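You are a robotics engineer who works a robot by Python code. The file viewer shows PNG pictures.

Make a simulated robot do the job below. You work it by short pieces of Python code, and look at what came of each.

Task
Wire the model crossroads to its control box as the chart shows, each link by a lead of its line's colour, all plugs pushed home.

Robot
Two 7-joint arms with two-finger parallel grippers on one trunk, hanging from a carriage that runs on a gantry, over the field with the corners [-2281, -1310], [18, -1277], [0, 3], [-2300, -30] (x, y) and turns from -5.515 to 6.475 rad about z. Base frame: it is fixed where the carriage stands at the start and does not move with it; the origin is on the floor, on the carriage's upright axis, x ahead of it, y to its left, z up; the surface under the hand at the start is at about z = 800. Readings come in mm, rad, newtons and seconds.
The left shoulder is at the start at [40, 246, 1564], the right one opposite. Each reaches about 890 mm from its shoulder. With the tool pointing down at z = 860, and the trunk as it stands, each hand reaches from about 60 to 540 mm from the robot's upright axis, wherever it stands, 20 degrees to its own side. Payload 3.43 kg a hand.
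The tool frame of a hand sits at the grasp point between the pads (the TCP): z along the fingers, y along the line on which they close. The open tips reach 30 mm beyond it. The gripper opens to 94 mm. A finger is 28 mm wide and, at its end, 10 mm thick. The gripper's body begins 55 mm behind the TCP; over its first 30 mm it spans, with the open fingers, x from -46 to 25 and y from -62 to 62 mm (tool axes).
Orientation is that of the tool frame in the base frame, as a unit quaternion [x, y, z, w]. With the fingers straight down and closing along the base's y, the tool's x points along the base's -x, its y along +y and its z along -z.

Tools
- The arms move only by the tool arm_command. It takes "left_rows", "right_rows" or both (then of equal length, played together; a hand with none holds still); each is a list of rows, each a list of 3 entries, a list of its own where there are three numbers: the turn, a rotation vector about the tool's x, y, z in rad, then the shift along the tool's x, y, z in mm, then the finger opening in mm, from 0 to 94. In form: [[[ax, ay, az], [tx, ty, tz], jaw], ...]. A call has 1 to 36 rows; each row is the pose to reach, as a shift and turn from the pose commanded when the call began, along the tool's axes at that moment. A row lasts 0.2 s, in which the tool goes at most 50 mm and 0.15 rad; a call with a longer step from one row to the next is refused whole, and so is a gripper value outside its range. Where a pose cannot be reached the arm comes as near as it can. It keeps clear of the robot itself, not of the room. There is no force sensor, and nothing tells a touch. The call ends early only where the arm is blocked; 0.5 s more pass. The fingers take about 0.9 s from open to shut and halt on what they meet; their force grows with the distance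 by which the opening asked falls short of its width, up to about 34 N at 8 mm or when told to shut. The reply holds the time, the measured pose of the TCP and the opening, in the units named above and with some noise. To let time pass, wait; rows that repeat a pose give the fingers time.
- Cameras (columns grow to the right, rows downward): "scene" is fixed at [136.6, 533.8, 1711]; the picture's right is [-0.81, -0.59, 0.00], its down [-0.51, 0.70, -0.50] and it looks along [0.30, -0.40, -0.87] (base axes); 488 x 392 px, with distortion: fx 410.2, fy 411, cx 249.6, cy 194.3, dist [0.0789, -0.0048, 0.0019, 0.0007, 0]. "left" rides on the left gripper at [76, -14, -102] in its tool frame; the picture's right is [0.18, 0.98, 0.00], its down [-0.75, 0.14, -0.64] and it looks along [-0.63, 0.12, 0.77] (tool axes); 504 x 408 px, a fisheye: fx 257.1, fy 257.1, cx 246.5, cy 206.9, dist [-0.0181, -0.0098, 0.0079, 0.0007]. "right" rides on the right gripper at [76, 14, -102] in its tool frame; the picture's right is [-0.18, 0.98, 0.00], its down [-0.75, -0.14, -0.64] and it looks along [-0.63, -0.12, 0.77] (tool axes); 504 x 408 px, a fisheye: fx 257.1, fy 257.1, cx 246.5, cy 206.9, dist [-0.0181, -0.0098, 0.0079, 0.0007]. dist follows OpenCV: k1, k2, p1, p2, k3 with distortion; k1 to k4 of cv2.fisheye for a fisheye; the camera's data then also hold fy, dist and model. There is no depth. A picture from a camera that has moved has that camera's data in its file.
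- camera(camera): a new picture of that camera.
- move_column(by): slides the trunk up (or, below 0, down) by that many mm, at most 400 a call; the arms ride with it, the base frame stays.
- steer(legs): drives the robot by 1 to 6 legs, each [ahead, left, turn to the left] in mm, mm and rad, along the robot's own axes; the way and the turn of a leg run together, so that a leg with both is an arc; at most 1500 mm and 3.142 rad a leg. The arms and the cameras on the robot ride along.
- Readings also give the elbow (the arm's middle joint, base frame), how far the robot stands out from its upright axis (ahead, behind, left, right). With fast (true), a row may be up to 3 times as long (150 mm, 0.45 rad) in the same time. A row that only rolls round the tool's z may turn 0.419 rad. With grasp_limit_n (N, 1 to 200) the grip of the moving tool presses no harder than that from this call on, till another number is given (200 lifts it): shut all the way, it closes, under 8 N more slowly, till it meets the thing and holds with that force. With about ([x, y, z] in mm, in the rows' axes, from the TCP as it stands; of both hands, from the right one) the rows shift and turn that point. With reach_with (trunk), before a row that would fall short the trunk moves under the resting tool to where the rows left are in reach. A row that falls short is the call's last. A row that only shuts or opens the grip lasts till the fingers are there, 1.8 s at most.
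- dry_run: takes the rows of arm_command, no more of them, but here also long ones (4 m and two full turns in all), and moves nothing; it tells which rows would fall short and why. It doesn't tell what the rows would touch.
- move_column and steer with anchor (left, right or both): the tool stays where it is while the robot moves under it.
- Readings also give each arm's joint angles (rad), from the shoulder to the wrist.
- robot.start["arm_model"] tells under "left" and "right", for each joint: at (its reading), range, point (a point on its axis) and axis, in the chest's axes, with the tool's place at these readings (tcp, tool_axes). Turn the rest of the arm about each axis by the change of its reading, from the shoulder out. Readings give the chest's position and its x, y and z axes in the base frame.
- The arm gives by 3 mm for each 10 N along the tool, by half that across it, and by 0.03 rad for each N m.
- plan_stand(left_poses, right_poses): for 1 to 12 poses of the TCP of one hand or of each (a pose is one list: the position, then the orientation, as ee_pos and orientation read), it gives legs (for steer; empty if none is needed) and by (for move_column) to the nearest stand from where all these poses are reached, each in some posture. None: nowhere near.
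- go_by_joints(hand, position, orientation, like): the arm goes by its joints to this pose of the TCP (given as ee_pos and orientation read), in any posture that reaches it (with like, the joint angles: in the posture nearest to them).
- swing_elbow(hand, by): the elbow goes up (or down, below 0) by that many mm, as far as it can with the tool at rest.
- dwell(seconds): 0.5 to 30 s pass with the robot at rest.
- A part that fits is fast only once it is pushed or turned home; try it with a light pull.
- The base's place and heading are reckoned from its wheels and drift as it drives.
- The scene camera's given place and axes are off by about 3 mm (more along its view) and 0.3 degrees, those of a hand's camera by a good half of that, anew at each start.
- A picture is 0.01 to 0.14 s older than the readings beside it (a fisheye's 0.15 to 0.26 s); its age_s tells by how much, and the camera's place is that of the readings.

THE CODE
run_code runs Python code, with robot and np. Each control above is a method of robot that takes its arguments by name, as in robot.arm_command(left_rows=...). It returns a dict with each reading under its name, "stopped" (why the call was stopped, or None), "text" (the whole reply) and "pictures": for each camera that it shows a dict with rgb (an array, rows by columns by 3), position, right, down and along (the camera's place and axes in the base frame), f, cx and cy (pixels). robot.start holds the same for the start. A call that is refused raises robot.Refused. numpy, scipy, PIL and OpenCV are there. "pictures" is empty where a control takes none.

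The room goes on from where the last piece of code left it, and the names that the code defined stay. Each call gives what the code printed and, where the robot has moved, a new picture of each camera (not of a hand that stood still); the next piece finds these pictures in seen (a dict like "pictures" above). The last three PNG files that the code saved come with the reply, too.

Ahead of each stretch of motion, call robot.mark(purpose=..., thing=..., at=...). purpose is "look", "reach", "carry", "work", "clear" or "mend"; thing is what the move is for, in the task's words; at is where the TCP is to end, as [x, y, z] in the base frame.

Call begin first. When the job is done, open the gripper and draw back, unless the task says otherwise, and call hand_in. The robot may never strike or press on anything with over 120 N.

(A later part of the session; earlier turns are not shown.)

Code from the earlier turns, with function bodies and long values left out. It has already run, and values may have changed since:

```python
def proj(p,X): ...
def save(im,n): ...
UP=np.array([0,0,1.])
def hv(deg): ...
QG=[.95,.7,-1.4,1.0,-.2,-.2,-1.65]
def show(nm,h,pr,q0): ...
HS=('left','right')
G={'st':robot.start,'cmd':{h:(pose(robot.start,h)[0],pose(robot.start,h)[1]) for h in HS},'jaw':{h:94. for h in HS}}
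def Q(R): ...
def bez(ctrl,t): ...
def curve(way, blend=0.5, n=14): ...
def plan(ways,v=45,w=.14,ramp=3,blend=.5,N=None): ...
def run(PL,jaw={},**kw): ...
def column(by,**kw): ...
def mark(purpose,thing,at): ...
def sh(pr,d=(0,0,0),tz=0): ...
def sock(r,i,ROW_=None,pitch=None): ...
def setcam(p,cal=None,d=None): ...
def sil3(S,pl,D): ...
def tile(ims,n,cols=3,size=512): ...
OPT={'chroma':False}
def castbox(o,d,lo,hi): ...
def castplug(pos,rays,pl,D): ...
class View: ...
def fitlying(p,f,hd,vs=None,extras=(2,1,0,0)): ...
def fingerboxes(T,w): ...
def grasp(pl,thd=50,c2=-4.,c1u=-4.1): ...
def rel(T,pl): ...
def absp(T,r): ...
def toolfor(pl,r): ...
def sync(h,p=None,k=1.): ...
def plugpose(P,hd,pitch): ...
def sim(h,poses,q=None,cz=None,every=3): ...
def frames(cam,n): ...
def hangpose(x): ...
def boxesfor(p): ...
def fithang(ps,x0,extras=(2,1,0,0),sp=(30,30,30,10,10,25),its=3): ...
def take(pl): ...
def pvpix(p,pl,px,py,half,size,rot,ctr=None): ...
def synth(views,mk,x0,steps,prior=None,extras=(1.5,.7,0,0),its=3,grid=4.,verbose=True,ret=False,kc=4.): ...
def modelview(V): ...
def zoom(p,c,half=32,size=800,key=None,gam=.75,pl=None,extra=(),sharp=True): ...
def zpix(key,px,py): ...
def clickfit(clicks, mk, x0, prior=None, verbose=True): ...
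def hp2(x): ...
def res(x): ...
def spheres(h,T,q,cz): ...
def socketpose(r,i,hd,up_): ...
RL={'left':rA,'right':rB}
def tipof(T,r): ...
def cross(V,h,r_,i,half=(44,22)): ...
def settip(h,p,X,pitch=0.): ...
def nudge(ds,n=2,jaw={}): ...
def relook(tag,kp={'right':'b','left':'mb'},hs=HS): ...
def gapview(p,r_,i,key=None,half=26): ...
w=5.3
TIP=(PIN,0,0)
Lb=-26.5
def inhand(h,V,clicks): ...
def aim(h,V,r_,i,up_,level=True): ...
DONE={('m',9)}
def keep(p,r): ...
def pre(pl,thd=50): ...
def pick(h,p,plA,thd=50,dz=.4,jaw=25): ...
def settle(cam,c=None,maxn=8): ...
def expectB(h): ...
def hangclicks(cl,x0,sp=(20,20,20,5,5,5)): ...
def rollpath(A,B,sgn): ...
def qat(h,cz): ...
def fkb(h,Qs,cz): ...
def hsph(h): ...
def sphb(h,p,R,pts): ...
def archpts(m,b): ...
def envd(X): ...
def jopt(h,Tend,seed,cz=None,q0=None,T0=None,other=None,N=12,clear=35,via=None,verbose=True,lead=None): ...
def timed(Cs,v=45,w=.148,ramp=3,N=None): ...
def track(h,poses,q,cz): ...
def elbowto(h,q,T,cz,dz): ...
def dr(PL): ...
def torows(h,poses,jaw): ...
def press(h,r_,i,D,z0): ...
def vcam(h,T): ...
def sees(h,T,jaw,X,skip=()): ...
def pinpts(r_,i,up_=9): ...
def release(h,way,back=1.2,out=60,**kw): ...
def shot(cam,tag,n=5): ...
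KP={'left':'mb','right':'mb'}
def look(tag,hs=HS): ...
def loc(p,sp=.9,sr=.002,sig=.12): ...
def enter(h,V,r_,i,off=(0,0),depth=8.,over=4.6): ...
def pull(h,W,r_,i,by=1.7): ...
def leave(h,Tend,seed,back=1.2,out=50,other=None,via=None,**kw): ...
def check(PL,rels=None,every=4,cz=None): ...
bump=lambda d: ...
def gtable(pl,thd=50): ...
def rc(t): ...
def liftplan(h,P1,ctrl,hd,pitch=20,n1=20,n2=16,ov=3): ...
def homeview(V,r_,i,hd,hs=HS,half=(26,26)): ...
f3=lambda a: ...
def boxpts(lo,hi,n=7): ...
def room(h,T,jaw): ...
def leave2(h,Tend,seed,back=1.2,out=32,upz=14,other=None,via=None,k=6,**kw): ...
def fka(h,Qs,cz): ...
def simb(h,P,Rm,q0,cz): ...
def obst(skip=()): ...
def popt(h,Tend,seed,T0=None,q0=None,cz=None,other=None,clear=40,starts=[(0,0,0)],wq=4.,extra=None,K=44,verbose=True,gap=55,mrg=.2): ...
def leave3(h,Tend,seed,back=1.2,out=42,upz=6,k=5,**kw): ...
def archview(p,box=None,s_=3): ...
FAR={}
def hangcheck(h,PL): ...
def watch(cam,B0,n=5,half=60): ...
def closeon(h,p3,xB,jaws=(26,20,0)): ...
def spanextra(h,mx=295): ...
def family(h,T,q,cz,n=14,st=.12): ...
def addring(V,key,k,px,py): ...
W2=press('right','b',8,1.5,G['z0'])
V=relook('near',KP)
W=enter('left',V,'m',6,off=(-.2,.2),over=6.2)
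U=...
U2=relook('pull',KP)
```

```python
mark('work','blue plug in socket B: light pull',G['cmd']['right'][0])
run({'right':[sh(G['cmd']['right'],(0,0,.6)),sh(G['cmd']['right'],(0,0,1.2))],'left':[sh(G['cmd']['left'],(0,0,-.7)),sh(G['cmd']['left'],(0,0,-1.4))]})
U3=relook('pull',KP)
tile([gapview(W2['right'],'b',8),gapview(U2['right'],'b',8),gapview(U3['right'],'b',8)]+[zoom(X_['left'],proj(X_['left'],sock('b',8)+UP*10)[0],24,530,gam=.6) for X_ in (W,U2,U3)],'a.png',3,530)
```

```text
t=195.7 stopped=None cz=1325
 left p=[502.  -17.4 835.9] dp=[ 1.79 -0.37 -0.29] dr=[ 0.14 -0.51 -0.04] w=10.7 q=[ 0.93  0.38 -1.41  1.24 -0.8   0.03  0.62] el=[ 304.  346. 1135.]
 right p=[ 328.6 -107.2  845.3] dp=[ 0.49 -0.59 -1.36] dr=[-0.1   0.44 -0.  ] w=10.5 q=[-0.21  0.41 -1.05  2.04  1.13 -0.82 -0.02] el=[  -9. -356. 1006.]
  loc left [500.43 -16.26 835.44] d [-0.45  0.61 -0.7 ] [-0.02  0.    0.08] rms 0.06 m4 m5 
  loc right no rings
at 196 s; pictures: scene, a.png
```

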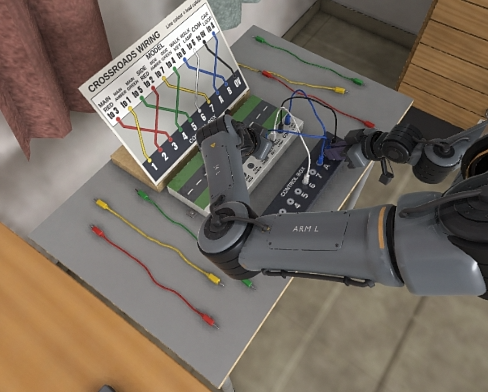

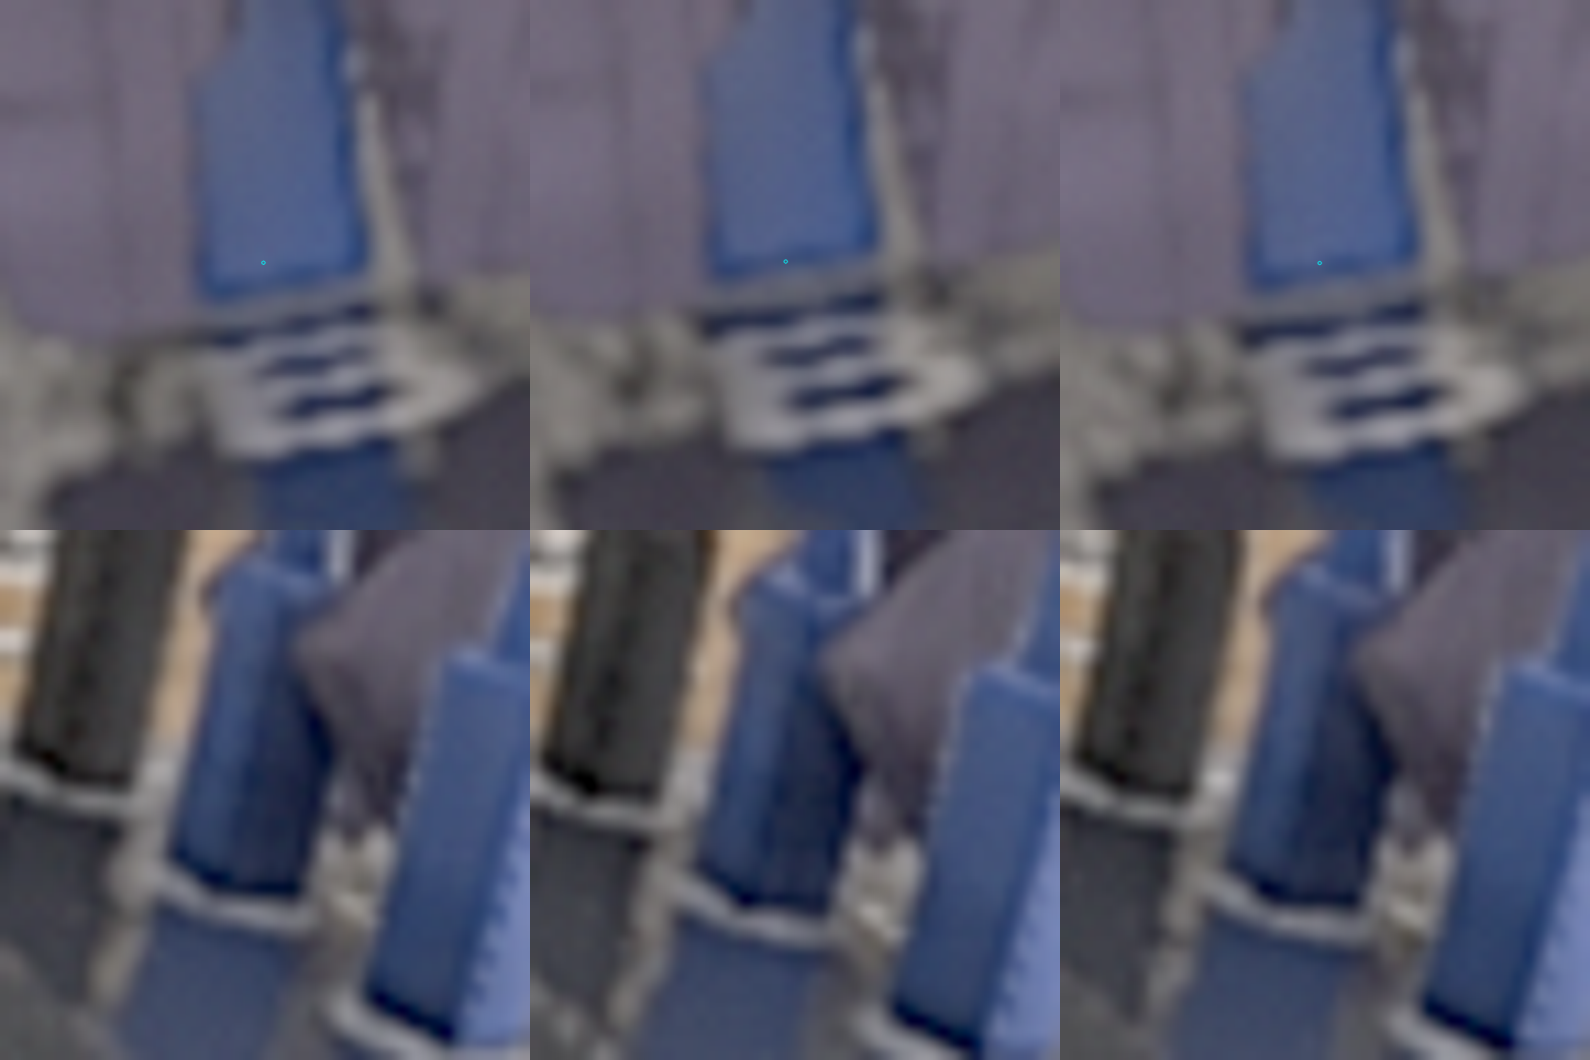

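```python
def pull2(h,W,r_,i,eff=1.8):
    lag=G['st'][h+'_ee_pos'][2]-G['cmd'][h][0][2]
    nudge({h:[0,0,lag+eff]},3); U=relook('pull',KP); print('rose by',U[h]['T'][0]-W[h]['T'][0],'reading %.1f lag %.1f'%(G['st'][h+'_ee_pos'][2]-W[h]['tool'][0][2],G['st'][h+'_ee_pos'][2]-G['cmd'][h][0][2]))
    o=[x for x in HS if x!=h][0]
    tile([gapview(W[h],r_,i),gapview(U[h],r_,i),gapview(U[o],r_,i,half=22)],'a.png',3,530); return U
OPT['col']='green'; plA=FAR['Rgreen']; DZ=95
Tr=sh(pre(plA,50),(0,0,DZ)); cz=G['st']['chest position'][2]
qE=show('pre','right',Tr,QG)
HB=np.array([551,52,889,0,0,120.]); Wl=sh(take(hangpose(HB)),tz=-85); print(Wl[0])
cl0=G['cmd']['left']; Cl=curve([cl0,sh(cl0,(0,0,5),-50),Wl])
c0,Cr=leave3('right',Tr,qE,other=Cl,starts=[(-60,-60,110),(-100,-150,30)],clear=45,back=1.3,out=45)
PL=timed({'right':Cr,'left':Cl}); PL={'right':[c0,c0]+PL['right'],'left':[cl0]*2+PL['left']}
check(PL,every=3); print(dr(PL))
```

```text
pre                    right [ 1.04  0.78 -1.35  0.99 -0.34 -0.18 -1.7 ] err 0.0 margin 0.95 [ 270. -463. 1199.] [ 741. -412.  930.]
[515.25 113.92 990.13]
start (-60, -60, 110) cost 10.0 rows 26 short 1 other 150 margin 0.17 mid [ 455. -270.  877.] q [ 1.02  0.78 -1.29  0.98 -0.35 -0.19 -1.73]
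start (-100, -150, 30) cost 10.0 rows 26 short 1 other 150 margin 0.17 mid [ 455. -250.  876.] q [ 1.02  0.78 -1.29  0.98 -0.35 -0.19 -1.73]
0  | [ 328. -107.  845.] [-0.2  0.4 -1.1  2.   1.1 -0.8 -0. ] | [500. -17. 836.] [ 0.9  0.4 -1.4  1.2 -0.8  0.   0.6]
3  | [ 308. -106.  870.] [-0.2  0.4 -1.1  2.1  1.3 -0.8 -0.2] | [500. -13. 842.] [ 0.9  0.4 -1.4  1.3 -0.8  0.   0.6]
6  | [ 273. -152.  901.] [-0.3  0.6 -1.2  2.3  1.3 -0.6 -0.4] | [500.   4. 864.] [ 1.   0.5 -1.4  1.3 -0.9  0.   0.7]
9  | [ 288. -197.  904.] [-0.3  0.8 -1.2  2.3  1.2 -0.5 -0.5] | [501.  20. 884.] [ 1.   0.5 -1.3  1.4 -0.9 -0.   0.7]
12  | [ 348. -228.  891.] [-0.1  1.  -1.1  2.2  1.  -0.6 -0.6] | [503.  35. 901.] [ 1.   0.6 -1.3  1.5 -0.9 -0.   0.8]
15  | [ 420. -255.  880.] [ 0.   1.  -1.1  2.   0.7 -0.6 -0.6] | [505.  49. 917.] [ 0.9  0.6 -1.3  1.6 -0.9 -0.1  0.9]
18  | [ 490. -285.  877.] [ 0.2  1.  -1.1  1.9  0.5 -0.5 -0.8] | [507.  62. 932.] [ 0.9  0.7 -1.3  1.7 -0.9 -0.1  0.9]
21  | [ 558. -317.  882.] [ 0.4  1.  -1.1  1.7  0.2 -0.4 -0.9] | [509.  75. 947.] [ 0.9  0.7 -1.2  1.7 -0.9 -0.1  1. ]
24  | [ 626. -349.  891.] [ 0.6  1.  -1.1  1.5 -0.  -0.3 -1.2] | [511.  89. 962.] [ 0.9  0.8 -1.2  1.8 -0.9 -0.2  1.1]
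27  | [ 691. -381.  907.] [ 0.8  0.9 -1.2  1.2 -0.2 -0.3 -1.4] | [513. 102. 977.] [ 0.9  0.8 -1.2  1.8 -0.9 -0.2  1.2]
30  | [ 738. -410.  929.] [ 1.   0.8 -1.3  1.  -0.3 -0.2 -1.7] | [515. 113. 989.] [ 1.   0.8 -1.2  1.9 -0.9 -0.2  1.2]
31  | [ 741. -412.  930.] [ 1.   0.8 -1.3  1.  -0.3 -0.2 -1.7] | [515. 114. 990.] [ 1.   0.9 -1.2  1.9 -0.9 -0.2  1.2]
right err 0 margin 0.16 clear [-17 -17 -13   8  26  34  43  48  51  50  49  52  61  63  62  69  79  87  88  88  90  92  94  97 100 104 109 115 122 130 136 137]
left err 0 margin 0.57 clear [-18 -18 -17 -12 -10  -2   4   8  13  19  24  28  33  38  43  49  54  59  64  69  74  80  86  91  94  94  95  96  98 100 102 102]
rows 32 gap 136
every row is in reach
at 196 s; pictures: scene
```

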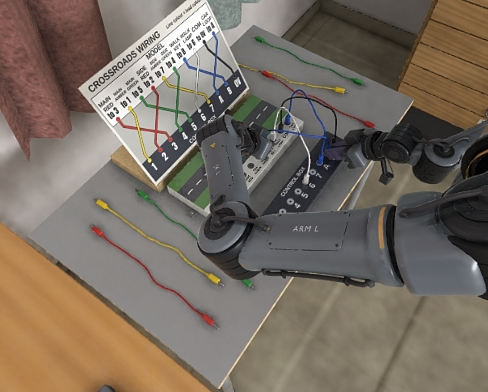

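```python
zmin=lambda z:(lambda P,Rm,s,oth:np.maximum(np.minimum(z,P[:,:1,2]+s*200)-P[:,:,2],0)/12)
c0,Cr=leave3('right',Tr,qE,other=Cl,starts=[(-100,-150,30)],clear=45,back=1.3,out=45,extra=zmin(925))
PL=timed({'right':Cr,'left':Cl}); PL={'right':[c0,c0]+PL['right'],'left':[cl0]*2+PL['left']}
check(PL,every=6); t_=dr(PL); print(t_); assert 'every row' in t_
mark('reach','green lead (right side)',Tr[0]-UP*DZ)
run(PL,{'right':[21]*8+[24],'left':[22]*10+[26,30,35,40,44]})
column(-DZ)
p=setcam(shot('right','green pre'))
x,plA=fitlying(p,plA[0][:2],4,extras=(2.5,1.5,.7,0,0))
tile([zoom(p,proj(p,plA[0]-plA[1][:,0]*8)[0],45,800,key='l',pl=plA)],'a.png',1,800)
```

```text
start (-100, -150, 30) cost 10.4 rows 26 short 1 other 150 margin 0.17 mid [ 490. -264.  927.] q [ 1.02  0.78 -1.29  0.98 -0.35 -0.19 -1.73]
0  | [ 328. -107.  845.] [-0.2  0.4 -1.1  2.   1.1 -0.8 -0. ] | [500. -17. 836.] [ 0.9  0.4 -1.4  1.2 -0.8  0.   0.6]
6  | [ 275. -159.  906.] [-0.3  0.6 -1.2  2.3  1.3 -0.6 -0.4] | [500.   4. 864.] [ 1.   0.5 -1.4  1.3 -0.9  0.   0.7]
12  | [ 371. -225.  931.] [-0.1  0.9 -1.1  2.2  1.  -0.5 -0.6] | [503.  35. 901.] [ 1.   0.6 -1.3  1.5 -0.9 -0.   0.8]
18  | [ 515. -278.  926.] [ 0.2  1.  -1.1  1.9  0.5 -0.5 -0.7] | [507.  62. 932.] [ 0.9  0.7 -1.3  1.7 -0.9 -0.1  0.9]
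24  | [ 641. -344.  925.] [ 0.6  1.  -1.1  1.5 -0.  -0.3 -1.1] | [511.  89. 962.] [ 0.9  0.8 -1.2  1.8 -0.9 -0.2  1.1]
30  | [ 739. -410.  930.] [ 1.   0.8 -1.3  1.  -0.3 -0.2 -1.7] | [515. 113. 989.] [ 1.   0.8 -1.2  1.9 -0.9 -0.2  1.2]
31  | [ 741. -412.  930.] [ 1.   0.8 -1.3  1.  -0.3 -0.2 -1.7] | [515. 114. 990.] [ 1.   0.9 -1.2  1.9 -0.9 -0.2  1.2]
right err 0 margin 0.15 clear [-17 -17 -13   8  27  34  43  50  52  50  48  52  56  48  49  59  77  95 109 118 126 130 133 136 135 135 135 135 135 136 137 137]
left err 0 margin 0.57 clear [-18 -18 -17 -12 -10  -2   4   8  13  19  24  28  33  38  43  49  54  59  64  69  74  80  86  91  94  94  95  96  98 100 102 102]
rows 32 gap 136
every row is in reach
t=202.6 stopped=None cz=1326
 left p=[516.3 112.5 989.7] dp=[ 1.05 -1.42 -0.43] dr=[-0.02 -0.12 -0.13] w=44.0 q=[ 0.95  0.84 -1.17  1.85 -0.89 -0.23  1.22] el=[ 247.  478. 1191.]
 right p=[ 740.1 -409.4  929.7] dp=[-0.55  2.38 -0.36] dr=[0.01 0.05 0.28] w=24.0 q=[ 0.96  0.76 -1.19  0.98 -0.38 -0.21 -1.81] el=[ 265. -458. 1185.]
t=204.3 stopped=None cz=1231
 left p=[516.  112.8 894.2] dp=[ 0.75 -1.12 -0.93] dr=[-0.06 -0.14 -0.41] w=44.0 q=[ 0.97  0.85 -1.19  1.85 -0.88 -0.23  1.22] el=[ 246.  486. 1103.]
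 right p=[ 741.5 -410.1  835.7] dp=[0.85 1.68 0.64] dr=[ 0.11 -0.2   0.07] w=24.0 q=[ 0.98  0.77 -1.22  0.99 -0.37 -0.21 -1.78] el=[ 264. -460. 1096.]
 fit [ 806.46 -408.65    3.39] sd [0.12 0.09 0.35] res ['5.1'] last 0.0
at 204 s; pictures: scene, right, left, a.png
```

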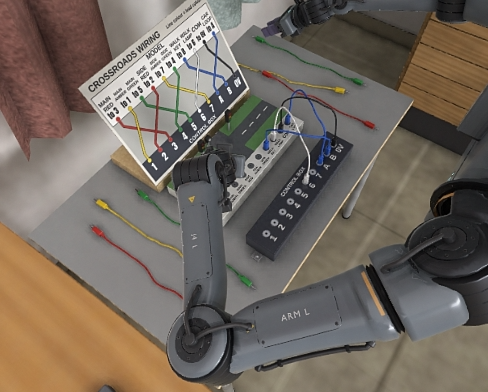

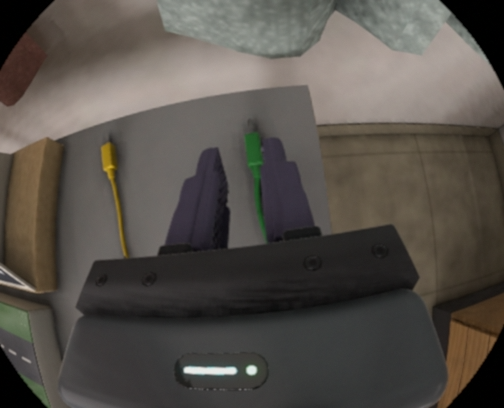

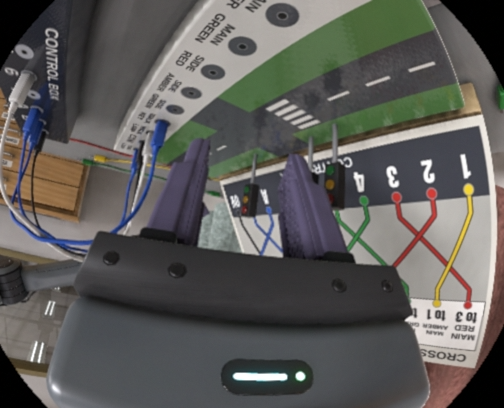

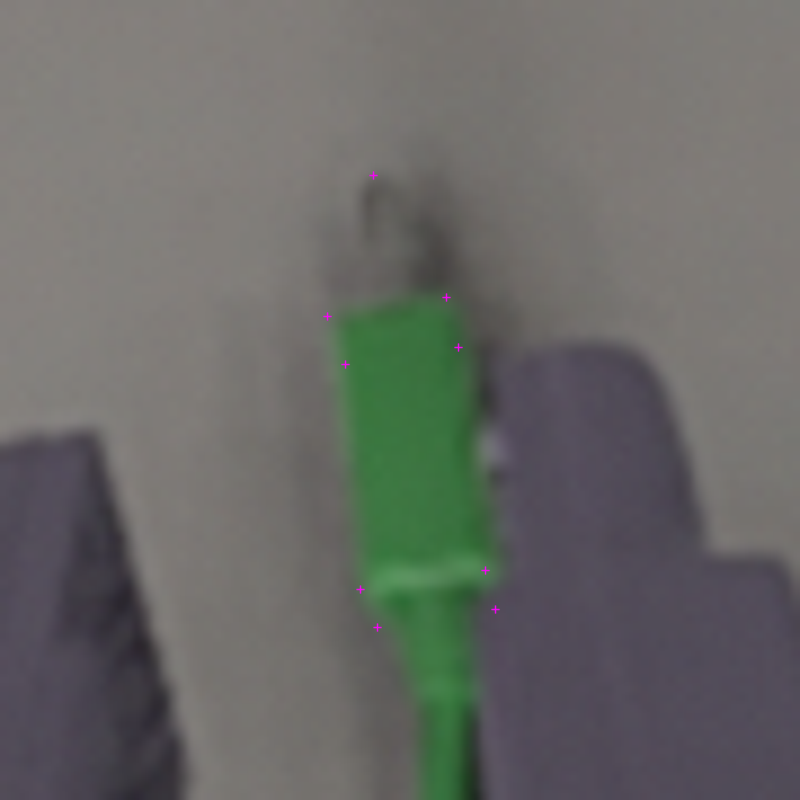

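```python
mark('reach','green lead\'s far plug',gtable(plA,50)[0])
q=pick('right',p,plA,thd=50,dz=.5,jaw=24)
pl=absp(q['T'],RL['right'])
tile([zoom(q,proj(q,pl[0]-pl[1][:,0]*5)[0],50,800,key='g',pl=pl)],'a.png',1,800)
```

```text
t=206.6 stopped=None cz=1231
 left p=[515.8 112.8 893.8] dp=[ 0.55 -1.12 -1.33] dr=[-0.   -0.18 -0.28] w=44.0 q=[ 0.97  0.85 -1.19  1.85 -0.88 -0.23  1.22] el=[ 246.  486. 1103.]
 right p=[ 769.9 -410.8  792.6] dp=[-0.41 -0.01  1.54] dr=[-0.06  0.3   0.25] w=10.9 q=[ 1.02  0.54 -1.26  0.55 -0.32 -0.04 -1.87] el=[ 308. -393. 1080.]
[ 770.23 -410.52  792.15] [ 3.54  0.   44.53]
at 207 s; pictures: scene, right, a.png
```

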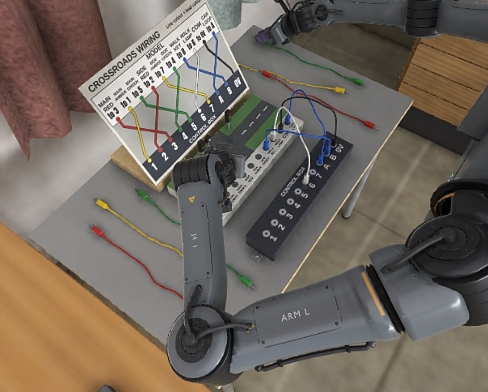

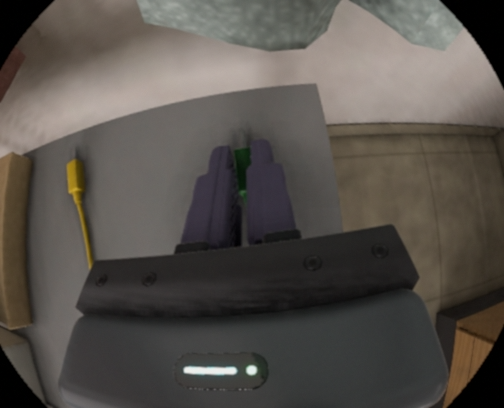

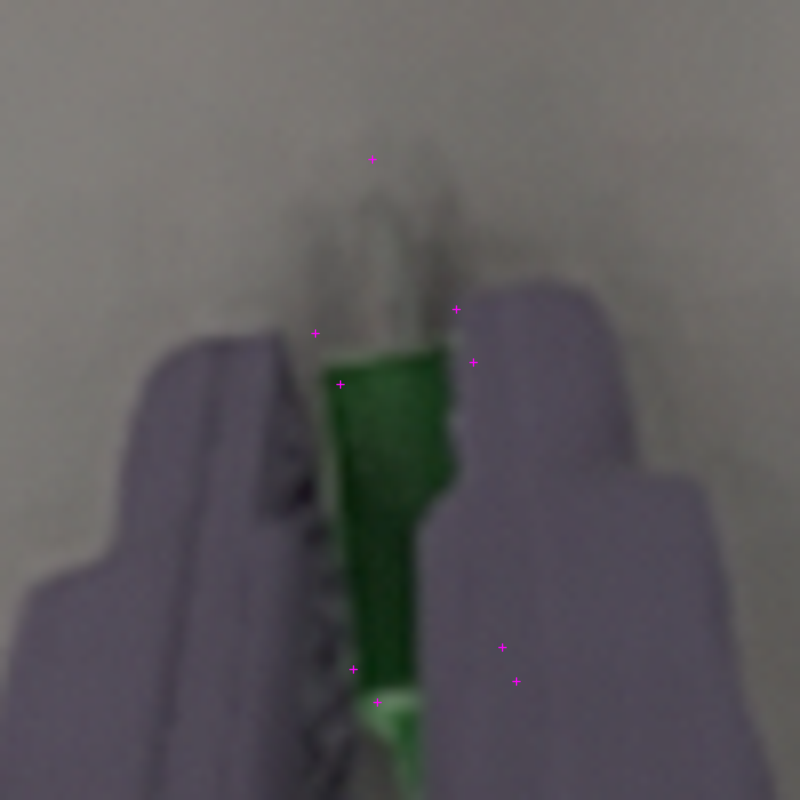

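```python
RL['right']=(RL['right'][0]-RL['right'][1][:,0]*1.3,RL['right'][1])
mark('carry','green lead',[588,73,1253])
column(150)
cz=G['st']['chest position'][2]
PL=liftplan('right',(640,-415,1148),[(655,-400,1240),(665,-130,1240),(625,94,1240)],30,n1=13,n2=25,ov=4)
Wl=sh(take(hangpose(np.array([546,48,888,0,0,120.]))),tz=-70)
n=len(PL['right']); PL['left']=[bez([G['cmd']['left'],Wl],rc(k/(n-8))) for k in range(1,n+1)]
hangcheck('right',PL); check(PL,every=4); print(dr(PL))
```

```text
t=209.2 stopped=None cz=1378
 left p=[ 515.   112.8 1043.7] dp=[-0.25 -1.12 -1.43] dr=[ 0.04 -0.03 -0.15] w=44.0 q=[ 0.97  0.85 -1.19  1.85 -0.88 -0.23  1.22] el=[ 251.  478. 1250.]
 right p=[ 769.4 -411.3  940.7] dp=[-0.91 -0.51 -0.36] dr=[-0.06  0.3   0.25] w=10.9 q=[ 1.02  0.54 -1.23  0.56 -0.33 -0.05 -1.89] el=[ 302. -395. 1223.]
max step 48.19042204768579
[([555, -422, 775], 284, 14), ([556, -421, 793], 284, 32), ([559, -416, 814], 280, 54), ([563, -398, 841], 263, 80), ([568, -356, 861], 224, 101), ([572, -285, 871], 159, 110), ([572, -195, 872], 87, 75), ([568, -104, 872], 65, 73), ([562, -29, 872], 58, 73), ([556, 20, 872], 62, 73), ([552, 44, 872], 69, 73), ([551, 51, 872], 71, 73)]
0  | [ 770. -411.  942.] [ 1.   0.5 -1.2  0.6 -0.3 -0.  -1.9] | [ 515.  114. 1045.] [ 1.   0.9 -1.2  1.9 -0.9 -0.2  1.2]
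4  | [ 727. -413. 1005.] [ 0.9  0.9 -1.2  1.2 -0.3 -0.3 -1.8] | [ 515.  113. 1042.] [ 1.   0.9 -1.2  1.9 -0.9 -0.2  1.2]
8  | [ 608. -418. 1122.] [ 0.7  1.3 -1.1  1.8  0.  -0.4 -1.7] | [ 515.  111. 1031.] [ 0.9  0.8 -1.2  1.8 -0.9 -0.2  1.2]
12  | [ 600. -417. 1173.] [ 0.8  1.4 -1.1  1.9 -0.1 -0.4 -1.6] | [ 515.  108. 1011.] [ 0.9  0.8 -1.2  1.8 -0.8 -0.2  1.2]
16  | [ 606. -391. 1221.] [ 0.9  1.4 -1.   2.  -0.2 -0.4 -1.6] | [515. 104. 992.] [ 0.9  0.8 -1.2  1.8 -0.8 -0.2  1.1]
20  | [ 613. -273. 1251.] [ 1.   1.2 -1.   2.1 -0.4 -0.5 -1.6] | [515. 102. 981.] [ 0.9  0.8 -1.2  1.7 -0.7 -0.3  1.1]
24  | [ 607.  -86. 1253.] [ 1.1  0.8 -1.1  2.  -0.5 -0.8 -1.6] | [515. 102. 978.] [ 0.9  0.8 -1.2  1.7 -0.7 -0.3  1.1]
28  | [ 594.   41. 1253.] [ 1.1  0.5 -1.2  1.9 -0.5 -0.9 -1.6] | [515. 102. 978.] [ 0.9  0.8 -1.2  1.7 -0.7 -0.3  1.1]
32  | [ 589.   73. 1253.] [ 1.1  0.4 -1.2  1.9 -0.5 -1.  -1.6] | [515. 102. 978.] [ 0.9  0.8 -1.2  1.7 -0.7 -0.3  1.1]
33  | [ 589.   73. 1253.] [ 1.1  0.4 -1.2  1.9 -0.5 -1.  -1.6] | [515. 102. 978.] [ 0.9  0.8 -1.2  1.7 -0.7 -0.3  1.1]
right err 0 margin 0.45 clear [149 155 167 179 197 215 233 254 272 283 288 291 293 295 296 296 293 286 276 263 252 245 245 246 249 251 254 256 259 260 262 262 262 262]
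left err 0 margin 0.58 clear [143 142 142 141 140 139 136 134 131 127 124 120 116 113 109 106 103 101  99  97  96  95  95  95  95  95  95  95  95  95  95  95  95  95]
rows 34 gap 114
every row is in reach
at 209 s; pictures: scene, right, left
```

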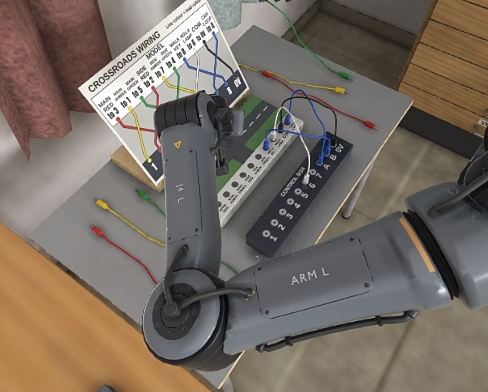

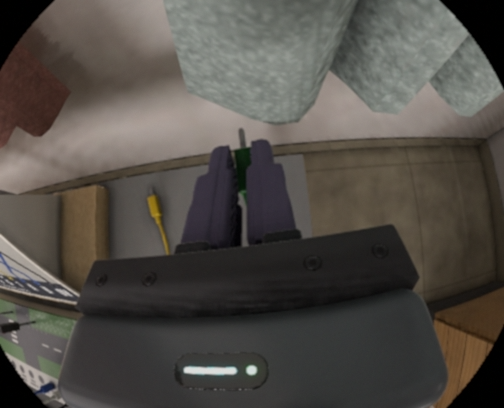

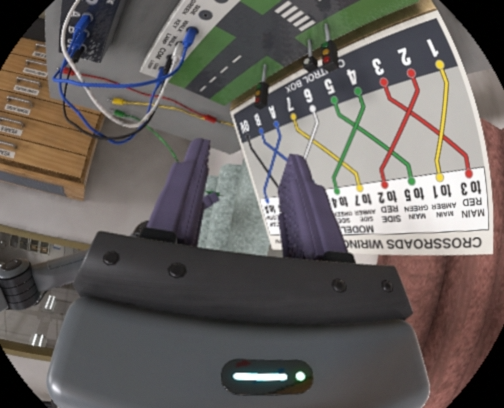

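```python
r=run(PL)
B0,hd0=expectB('right'); print(B0,hd0)
tile(watch('left',B0,8),'a.png',4,400)
```

```text
t=216.4 stopped=None cz=1382
 left p=[516.  101.  976.3] dp=[ 0.93 -0.57 -1.34] dr=[ 0.04 -0.03 -0.15] w=44.0 q=[ 0.86  0.78 -1.24  1.73 -0.74 -0.25  1.08] el=[ 244.  464. 1219.]
 right p=[ 588.    74.7 1252.6] dp=[-0.79  1.52  0.02] dr=[-0.32 -0.07  0.27] w=10.9 q=[ 1.15  0.4  -1.19  1.87 -0.5  -0.96 -1.62] el=[ 340. -352. 1260.]
[551.39  51.5  889.  ] 30.000000000000018
at 217 s; pictures: scene, right, left, a.png
```

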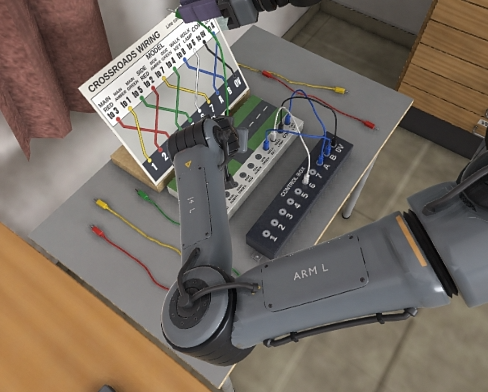

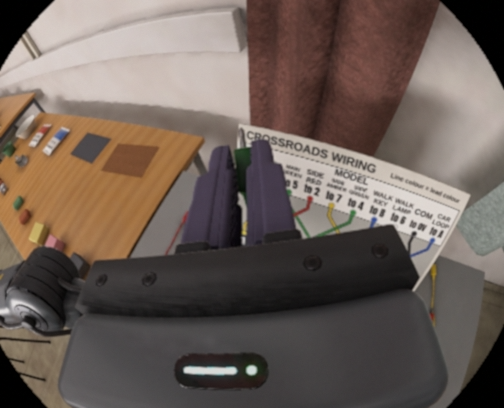

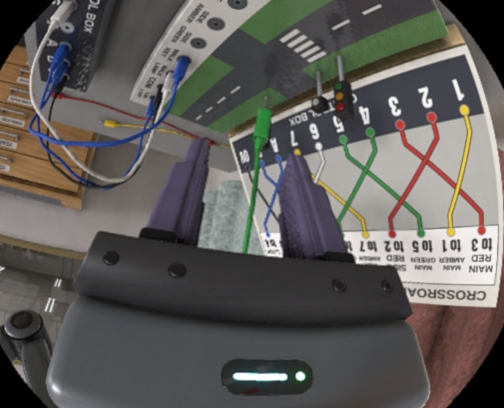

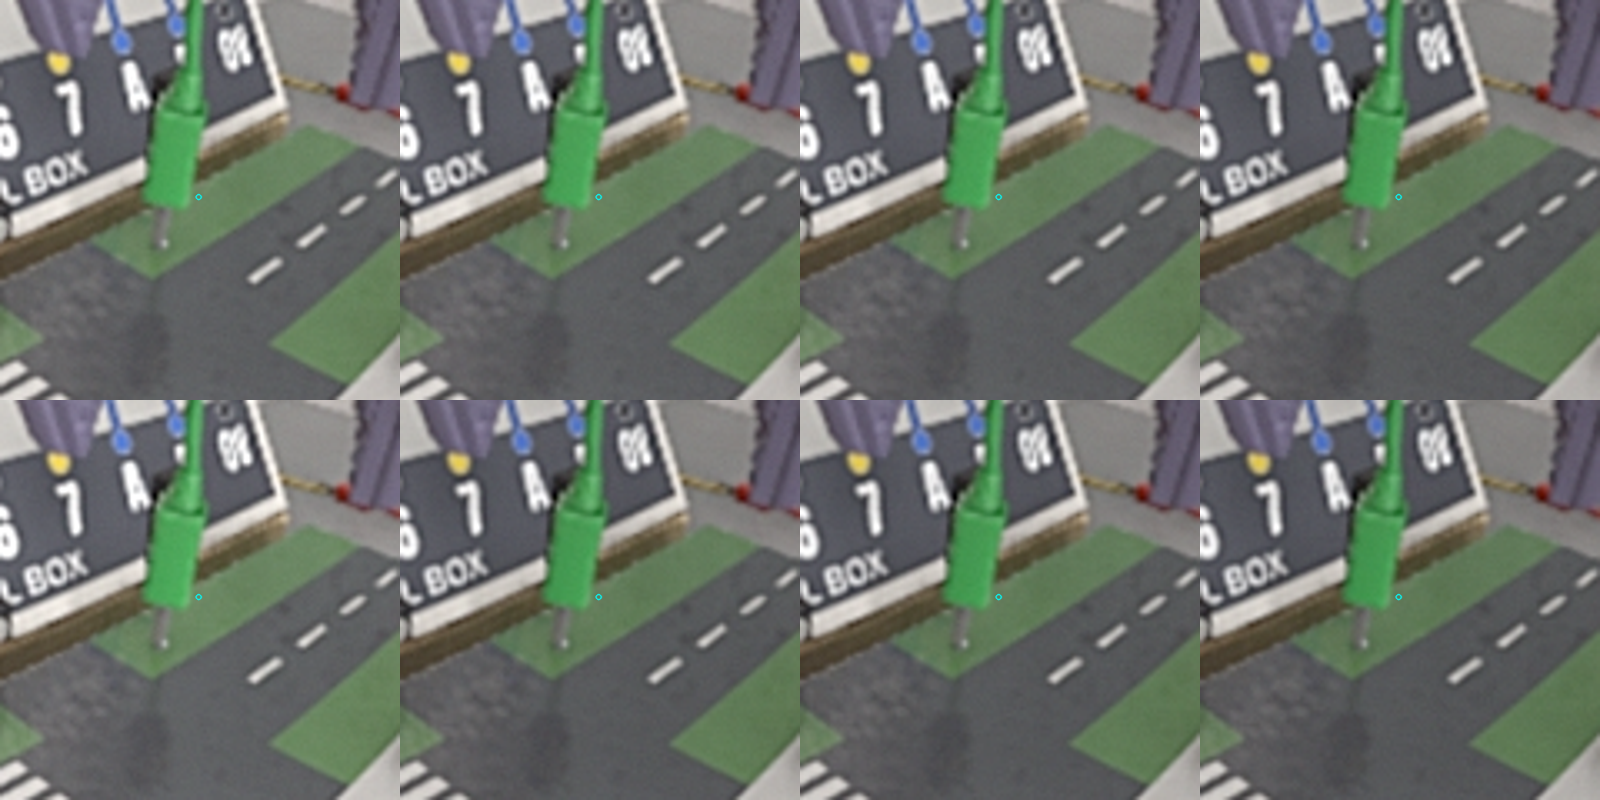

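```python
V=relook('hang',KP,('left',)); p=V['left']
tile([zoom(p,proj(p,B0+[5,3,6])[0],45,800,key='h',extra=[B0])],'a.png',1,800)
```

```text
loc left [514.65 101.7  977.21] d [-0.91  0.3   0.78] [ 0.02 -0.05 -0.18] rms 0.10 m4 m5 b6
at 217 s; pictures: a.png
```

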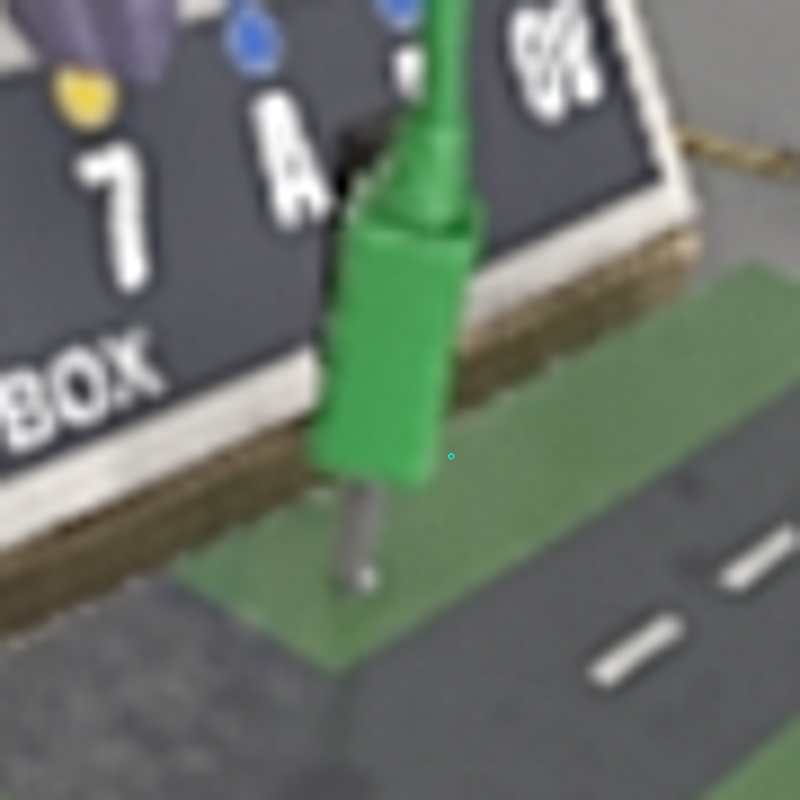

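```python
x0=np.r_[B0,0,0,120]
c1_=[('h',350,597,TIP),('h',311,470,(0,-w,w)),('h',427,489,(0,w,w)),('h',348,224,(Lb,-w,w)),('h',472,240,(Lb,w,w)),('h',485,203,(Lb,w,-w))]
xB=hangclicks(c1_,x0,sp=(8,8,5,3,3,5))
xB[3:5]*=.5; xB[:2]-=2*hv(30)[:2]
sync('left',p,.8)
T=take(hangpose(xB)); print(T[0])
PL=plan({'left':[T]},v=22,w=.08,ramp=2.5); check(PL)
mark('reach','green lead\'s hanging plug',T[0])
run(PL,{'left':[44,44,42,40,38,36]})
ims=watch('left',xB[:3],4)
V=relook('hang3',KP,('left',)); p3=V['left']
tile(ims,'b.png',4,400)
tile([zoom(p3,proj(p3,xB[:3]+UP*6)[0],55,800,key='h3',pl=hangpose(xB))],'a.png',1,800)
```

```text
clicks [557.66  54.74 887.52   2.65  -1.97 122.63] sd [2.   2.55 2.08 1.48 1.05 2.09] 
  res [-0.2 -0.  -0.1  0.1  0.3 -0.4 -0.5  0.3  0.2 -0.6  0.2  0.6]
[546.21  67.11 923.69]
0  | [516. 100. 975.] [ 0.9  0.8 -1.2  1.7 -0.7 -0.3  1.1]
4  | [545.  69. 926.] [ 0.8  0.6 -1.3  1.5 -0.6 -0.3  1. ]
5  | [546.  67. 924.] [ 0.8  0.6 -1.3  1.5 -0.6 -0.3  1. ]
left err 0 margin 0.73 clear [92 82 70 61 56 54]
rows 6 gap 115
t=218.9 stopped=None cz=1382
 left p=[548.1  66.8 924. ] dp=[ 1.89 -0.31  0.31] dr=[ 0.11 -0.26  0.38] w=36.0 q=[ 0.84  0.61 -1.28  1.5  -0.64 -0.3   0.99] el=[ 262.  415. 1191.]
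 right p=[ 588.    74.6 1252.6] dp=[-0.79  1.42  0.02] dr=[-0.32 -0.07  0.27] w=10.9 q=[ 1.15  0.4  -1.19  1.87 -0.5  -0.96 -1.62] el=[ 340. -352. 1260.]
  loc left [547.34  67.43 923.49] d [0.24 0.31 0.15] [-0.   -0.01 -0.01] rms 0.03 m4 m5
at 219 s; pictures: scene, left, b.png, a.png
```

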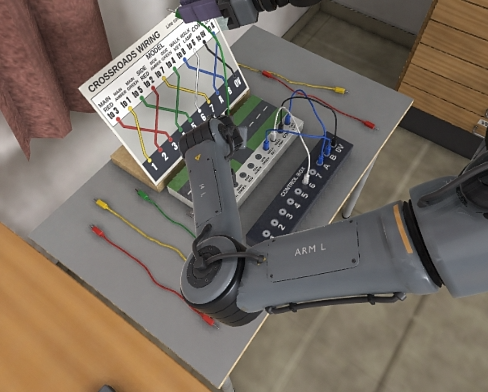

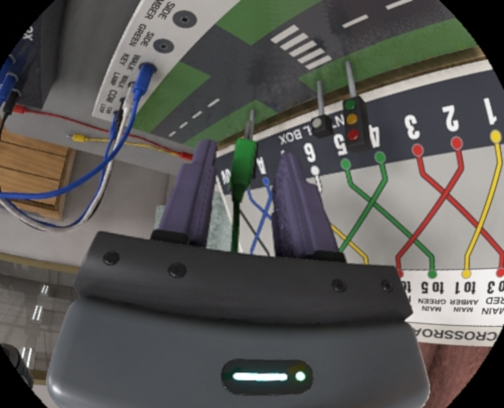

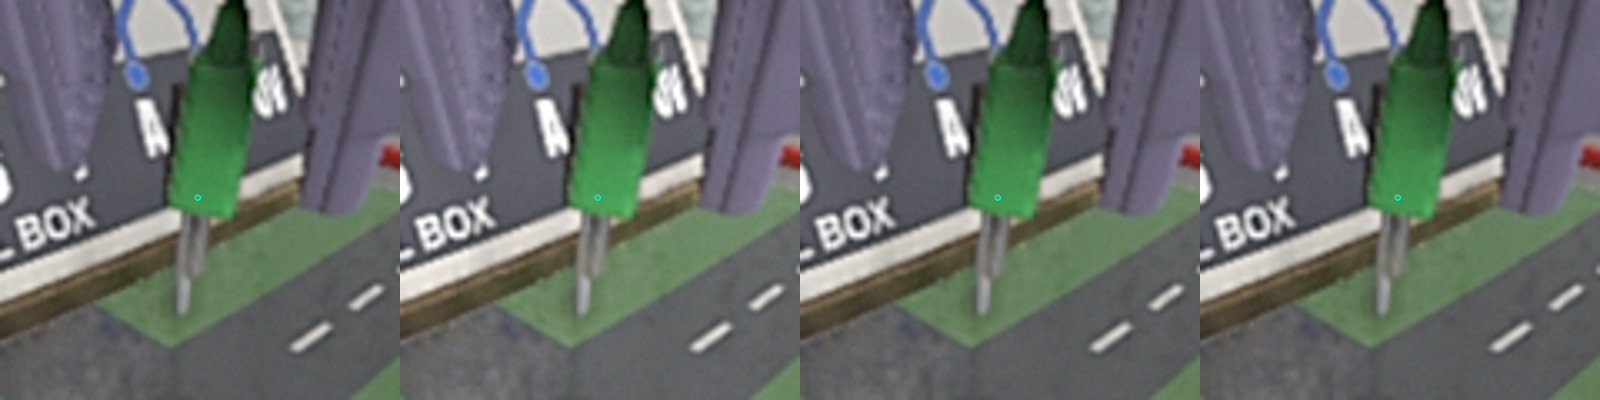

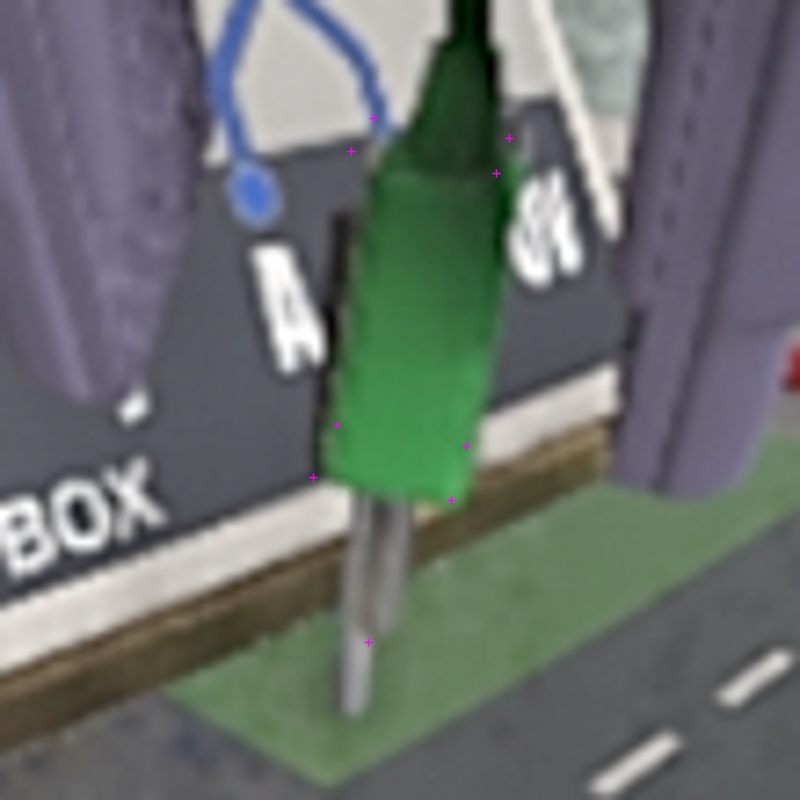

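```python
c3_=[('h3',382,642,TIP),('h3',325,484,(0,-w,w)),('h3',460,507,(0,w,w)),('h3',371,167,(Lb,-w,w)),('h3',512,186,(Lb,w,w)),('h3',527,155,(Lb,w,-w))]
xa=hangclicks(c3_,xB,sp=(5,5,3,3,3,5))
print(rel(p3['T'],hangpose(xa))[0])
p4,im=closeon('left',p3,xa)
pr_=setcam(shot('right','hold')); pl=absp(pr_['T'],RL['right'])
tile([im,zoom(pr_,proj(pr_,pl[0])[0],50,800,key='g',pl=pl)],'a.png',2,800)
```

```text
clicks [554.9   53.06 887.2    0.62  -2.5  120.85] sd [0.72 0.96 0.54 0.97 0.83 1.39] 
  res [ 0.3 -0.3 -0.6  0.3 -0.1 -0.   0.   0.1  0.2 -0.6  0.1  0.2]
[10.54 -2.5  38.25]
trim [-2.29 -1.05 -0.13]
t=219.7 stopped=None cz=1382
 left p=[545.9  63.7 923.7] dp=[ 1.97 -2.35  0.14] dr=[ 0.11 -0.26  0.38] w=10.8 q=[ 0.83  0.61 -1.28  1.51 -0.64 -0.31  0.99] el=[ 265.  414. 1190.]
 right p=[ 588.1   74.5 1252.6] dp=[-0.69  1.32  0.02] dr=[-0.32 -0.07  0.27] w=10.9 q=[ 1.15  0.4  -1.19  1.87 -0.5  -0.96 -1.62] el=[ 340. -352. 1260.]
  loc left [545.14  65.17 923.  ] d [-0.5   0.82 -0.23] [ 0.01  0.01 -0.02] rms 0.05 m4 m5
at 220 s; pictures: scene, left, a.png
```

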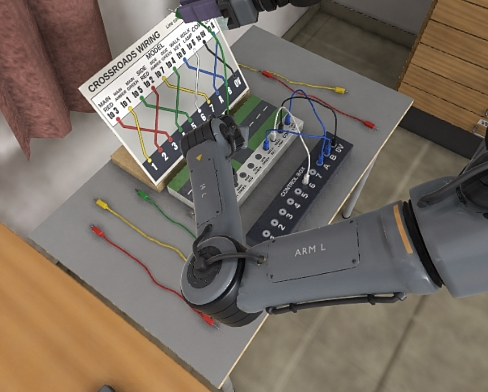

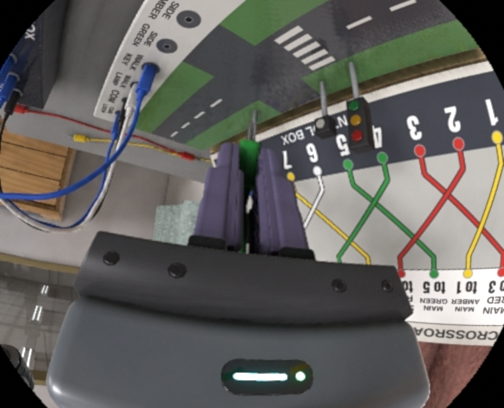

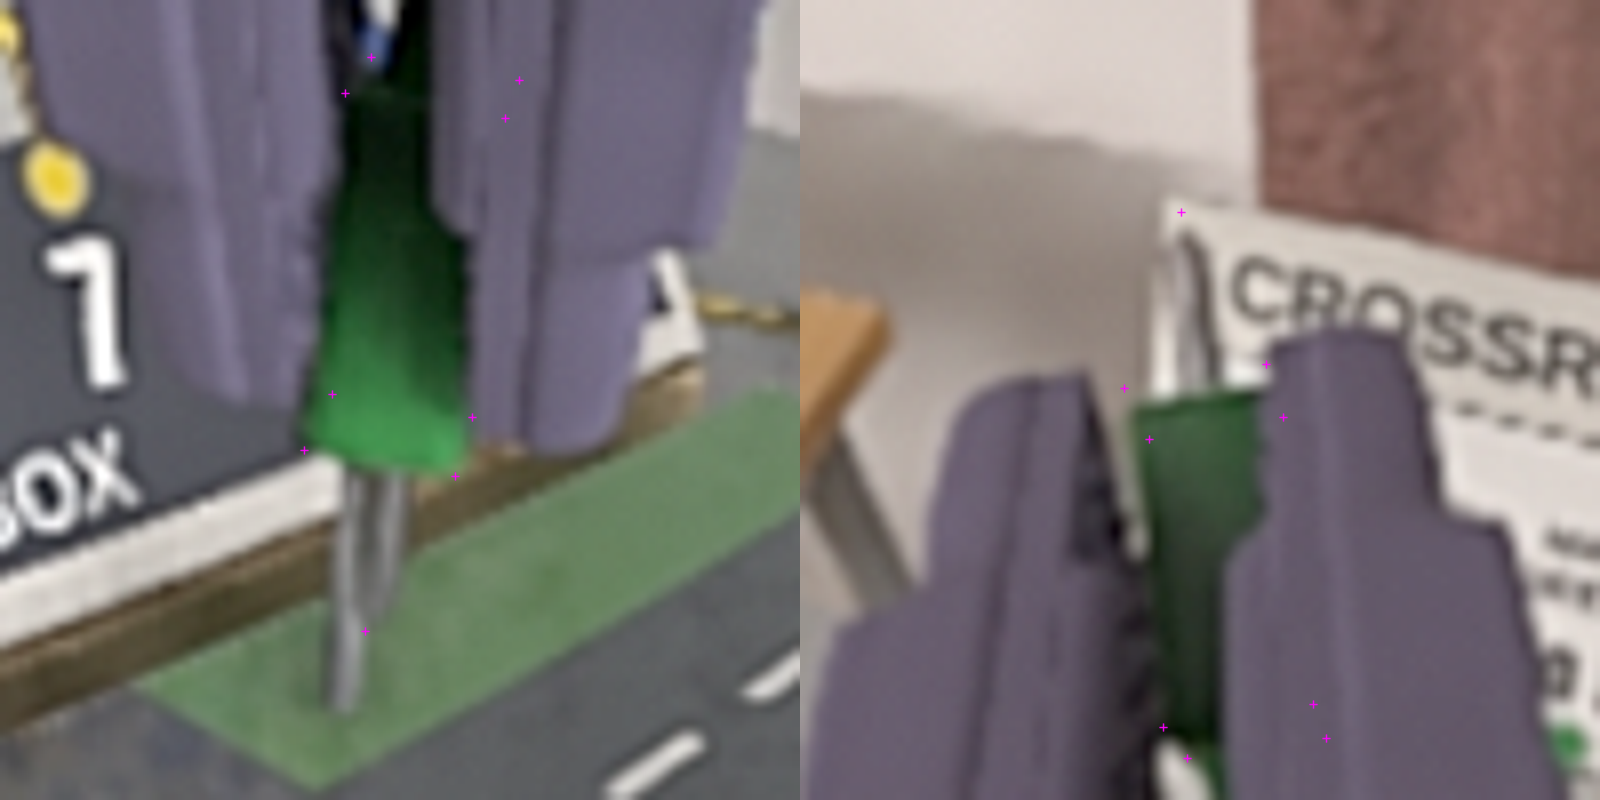

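```python
s=setcam(shot('scene','s6',6))
save(archview(s,(230,60,400,220),6),'a.png'); save(archview(p,(0,0,260,260),4)[::-1,::-1].copy(),'b.png')
```

```text
at 220 s; pictures: a.png, b.png
```

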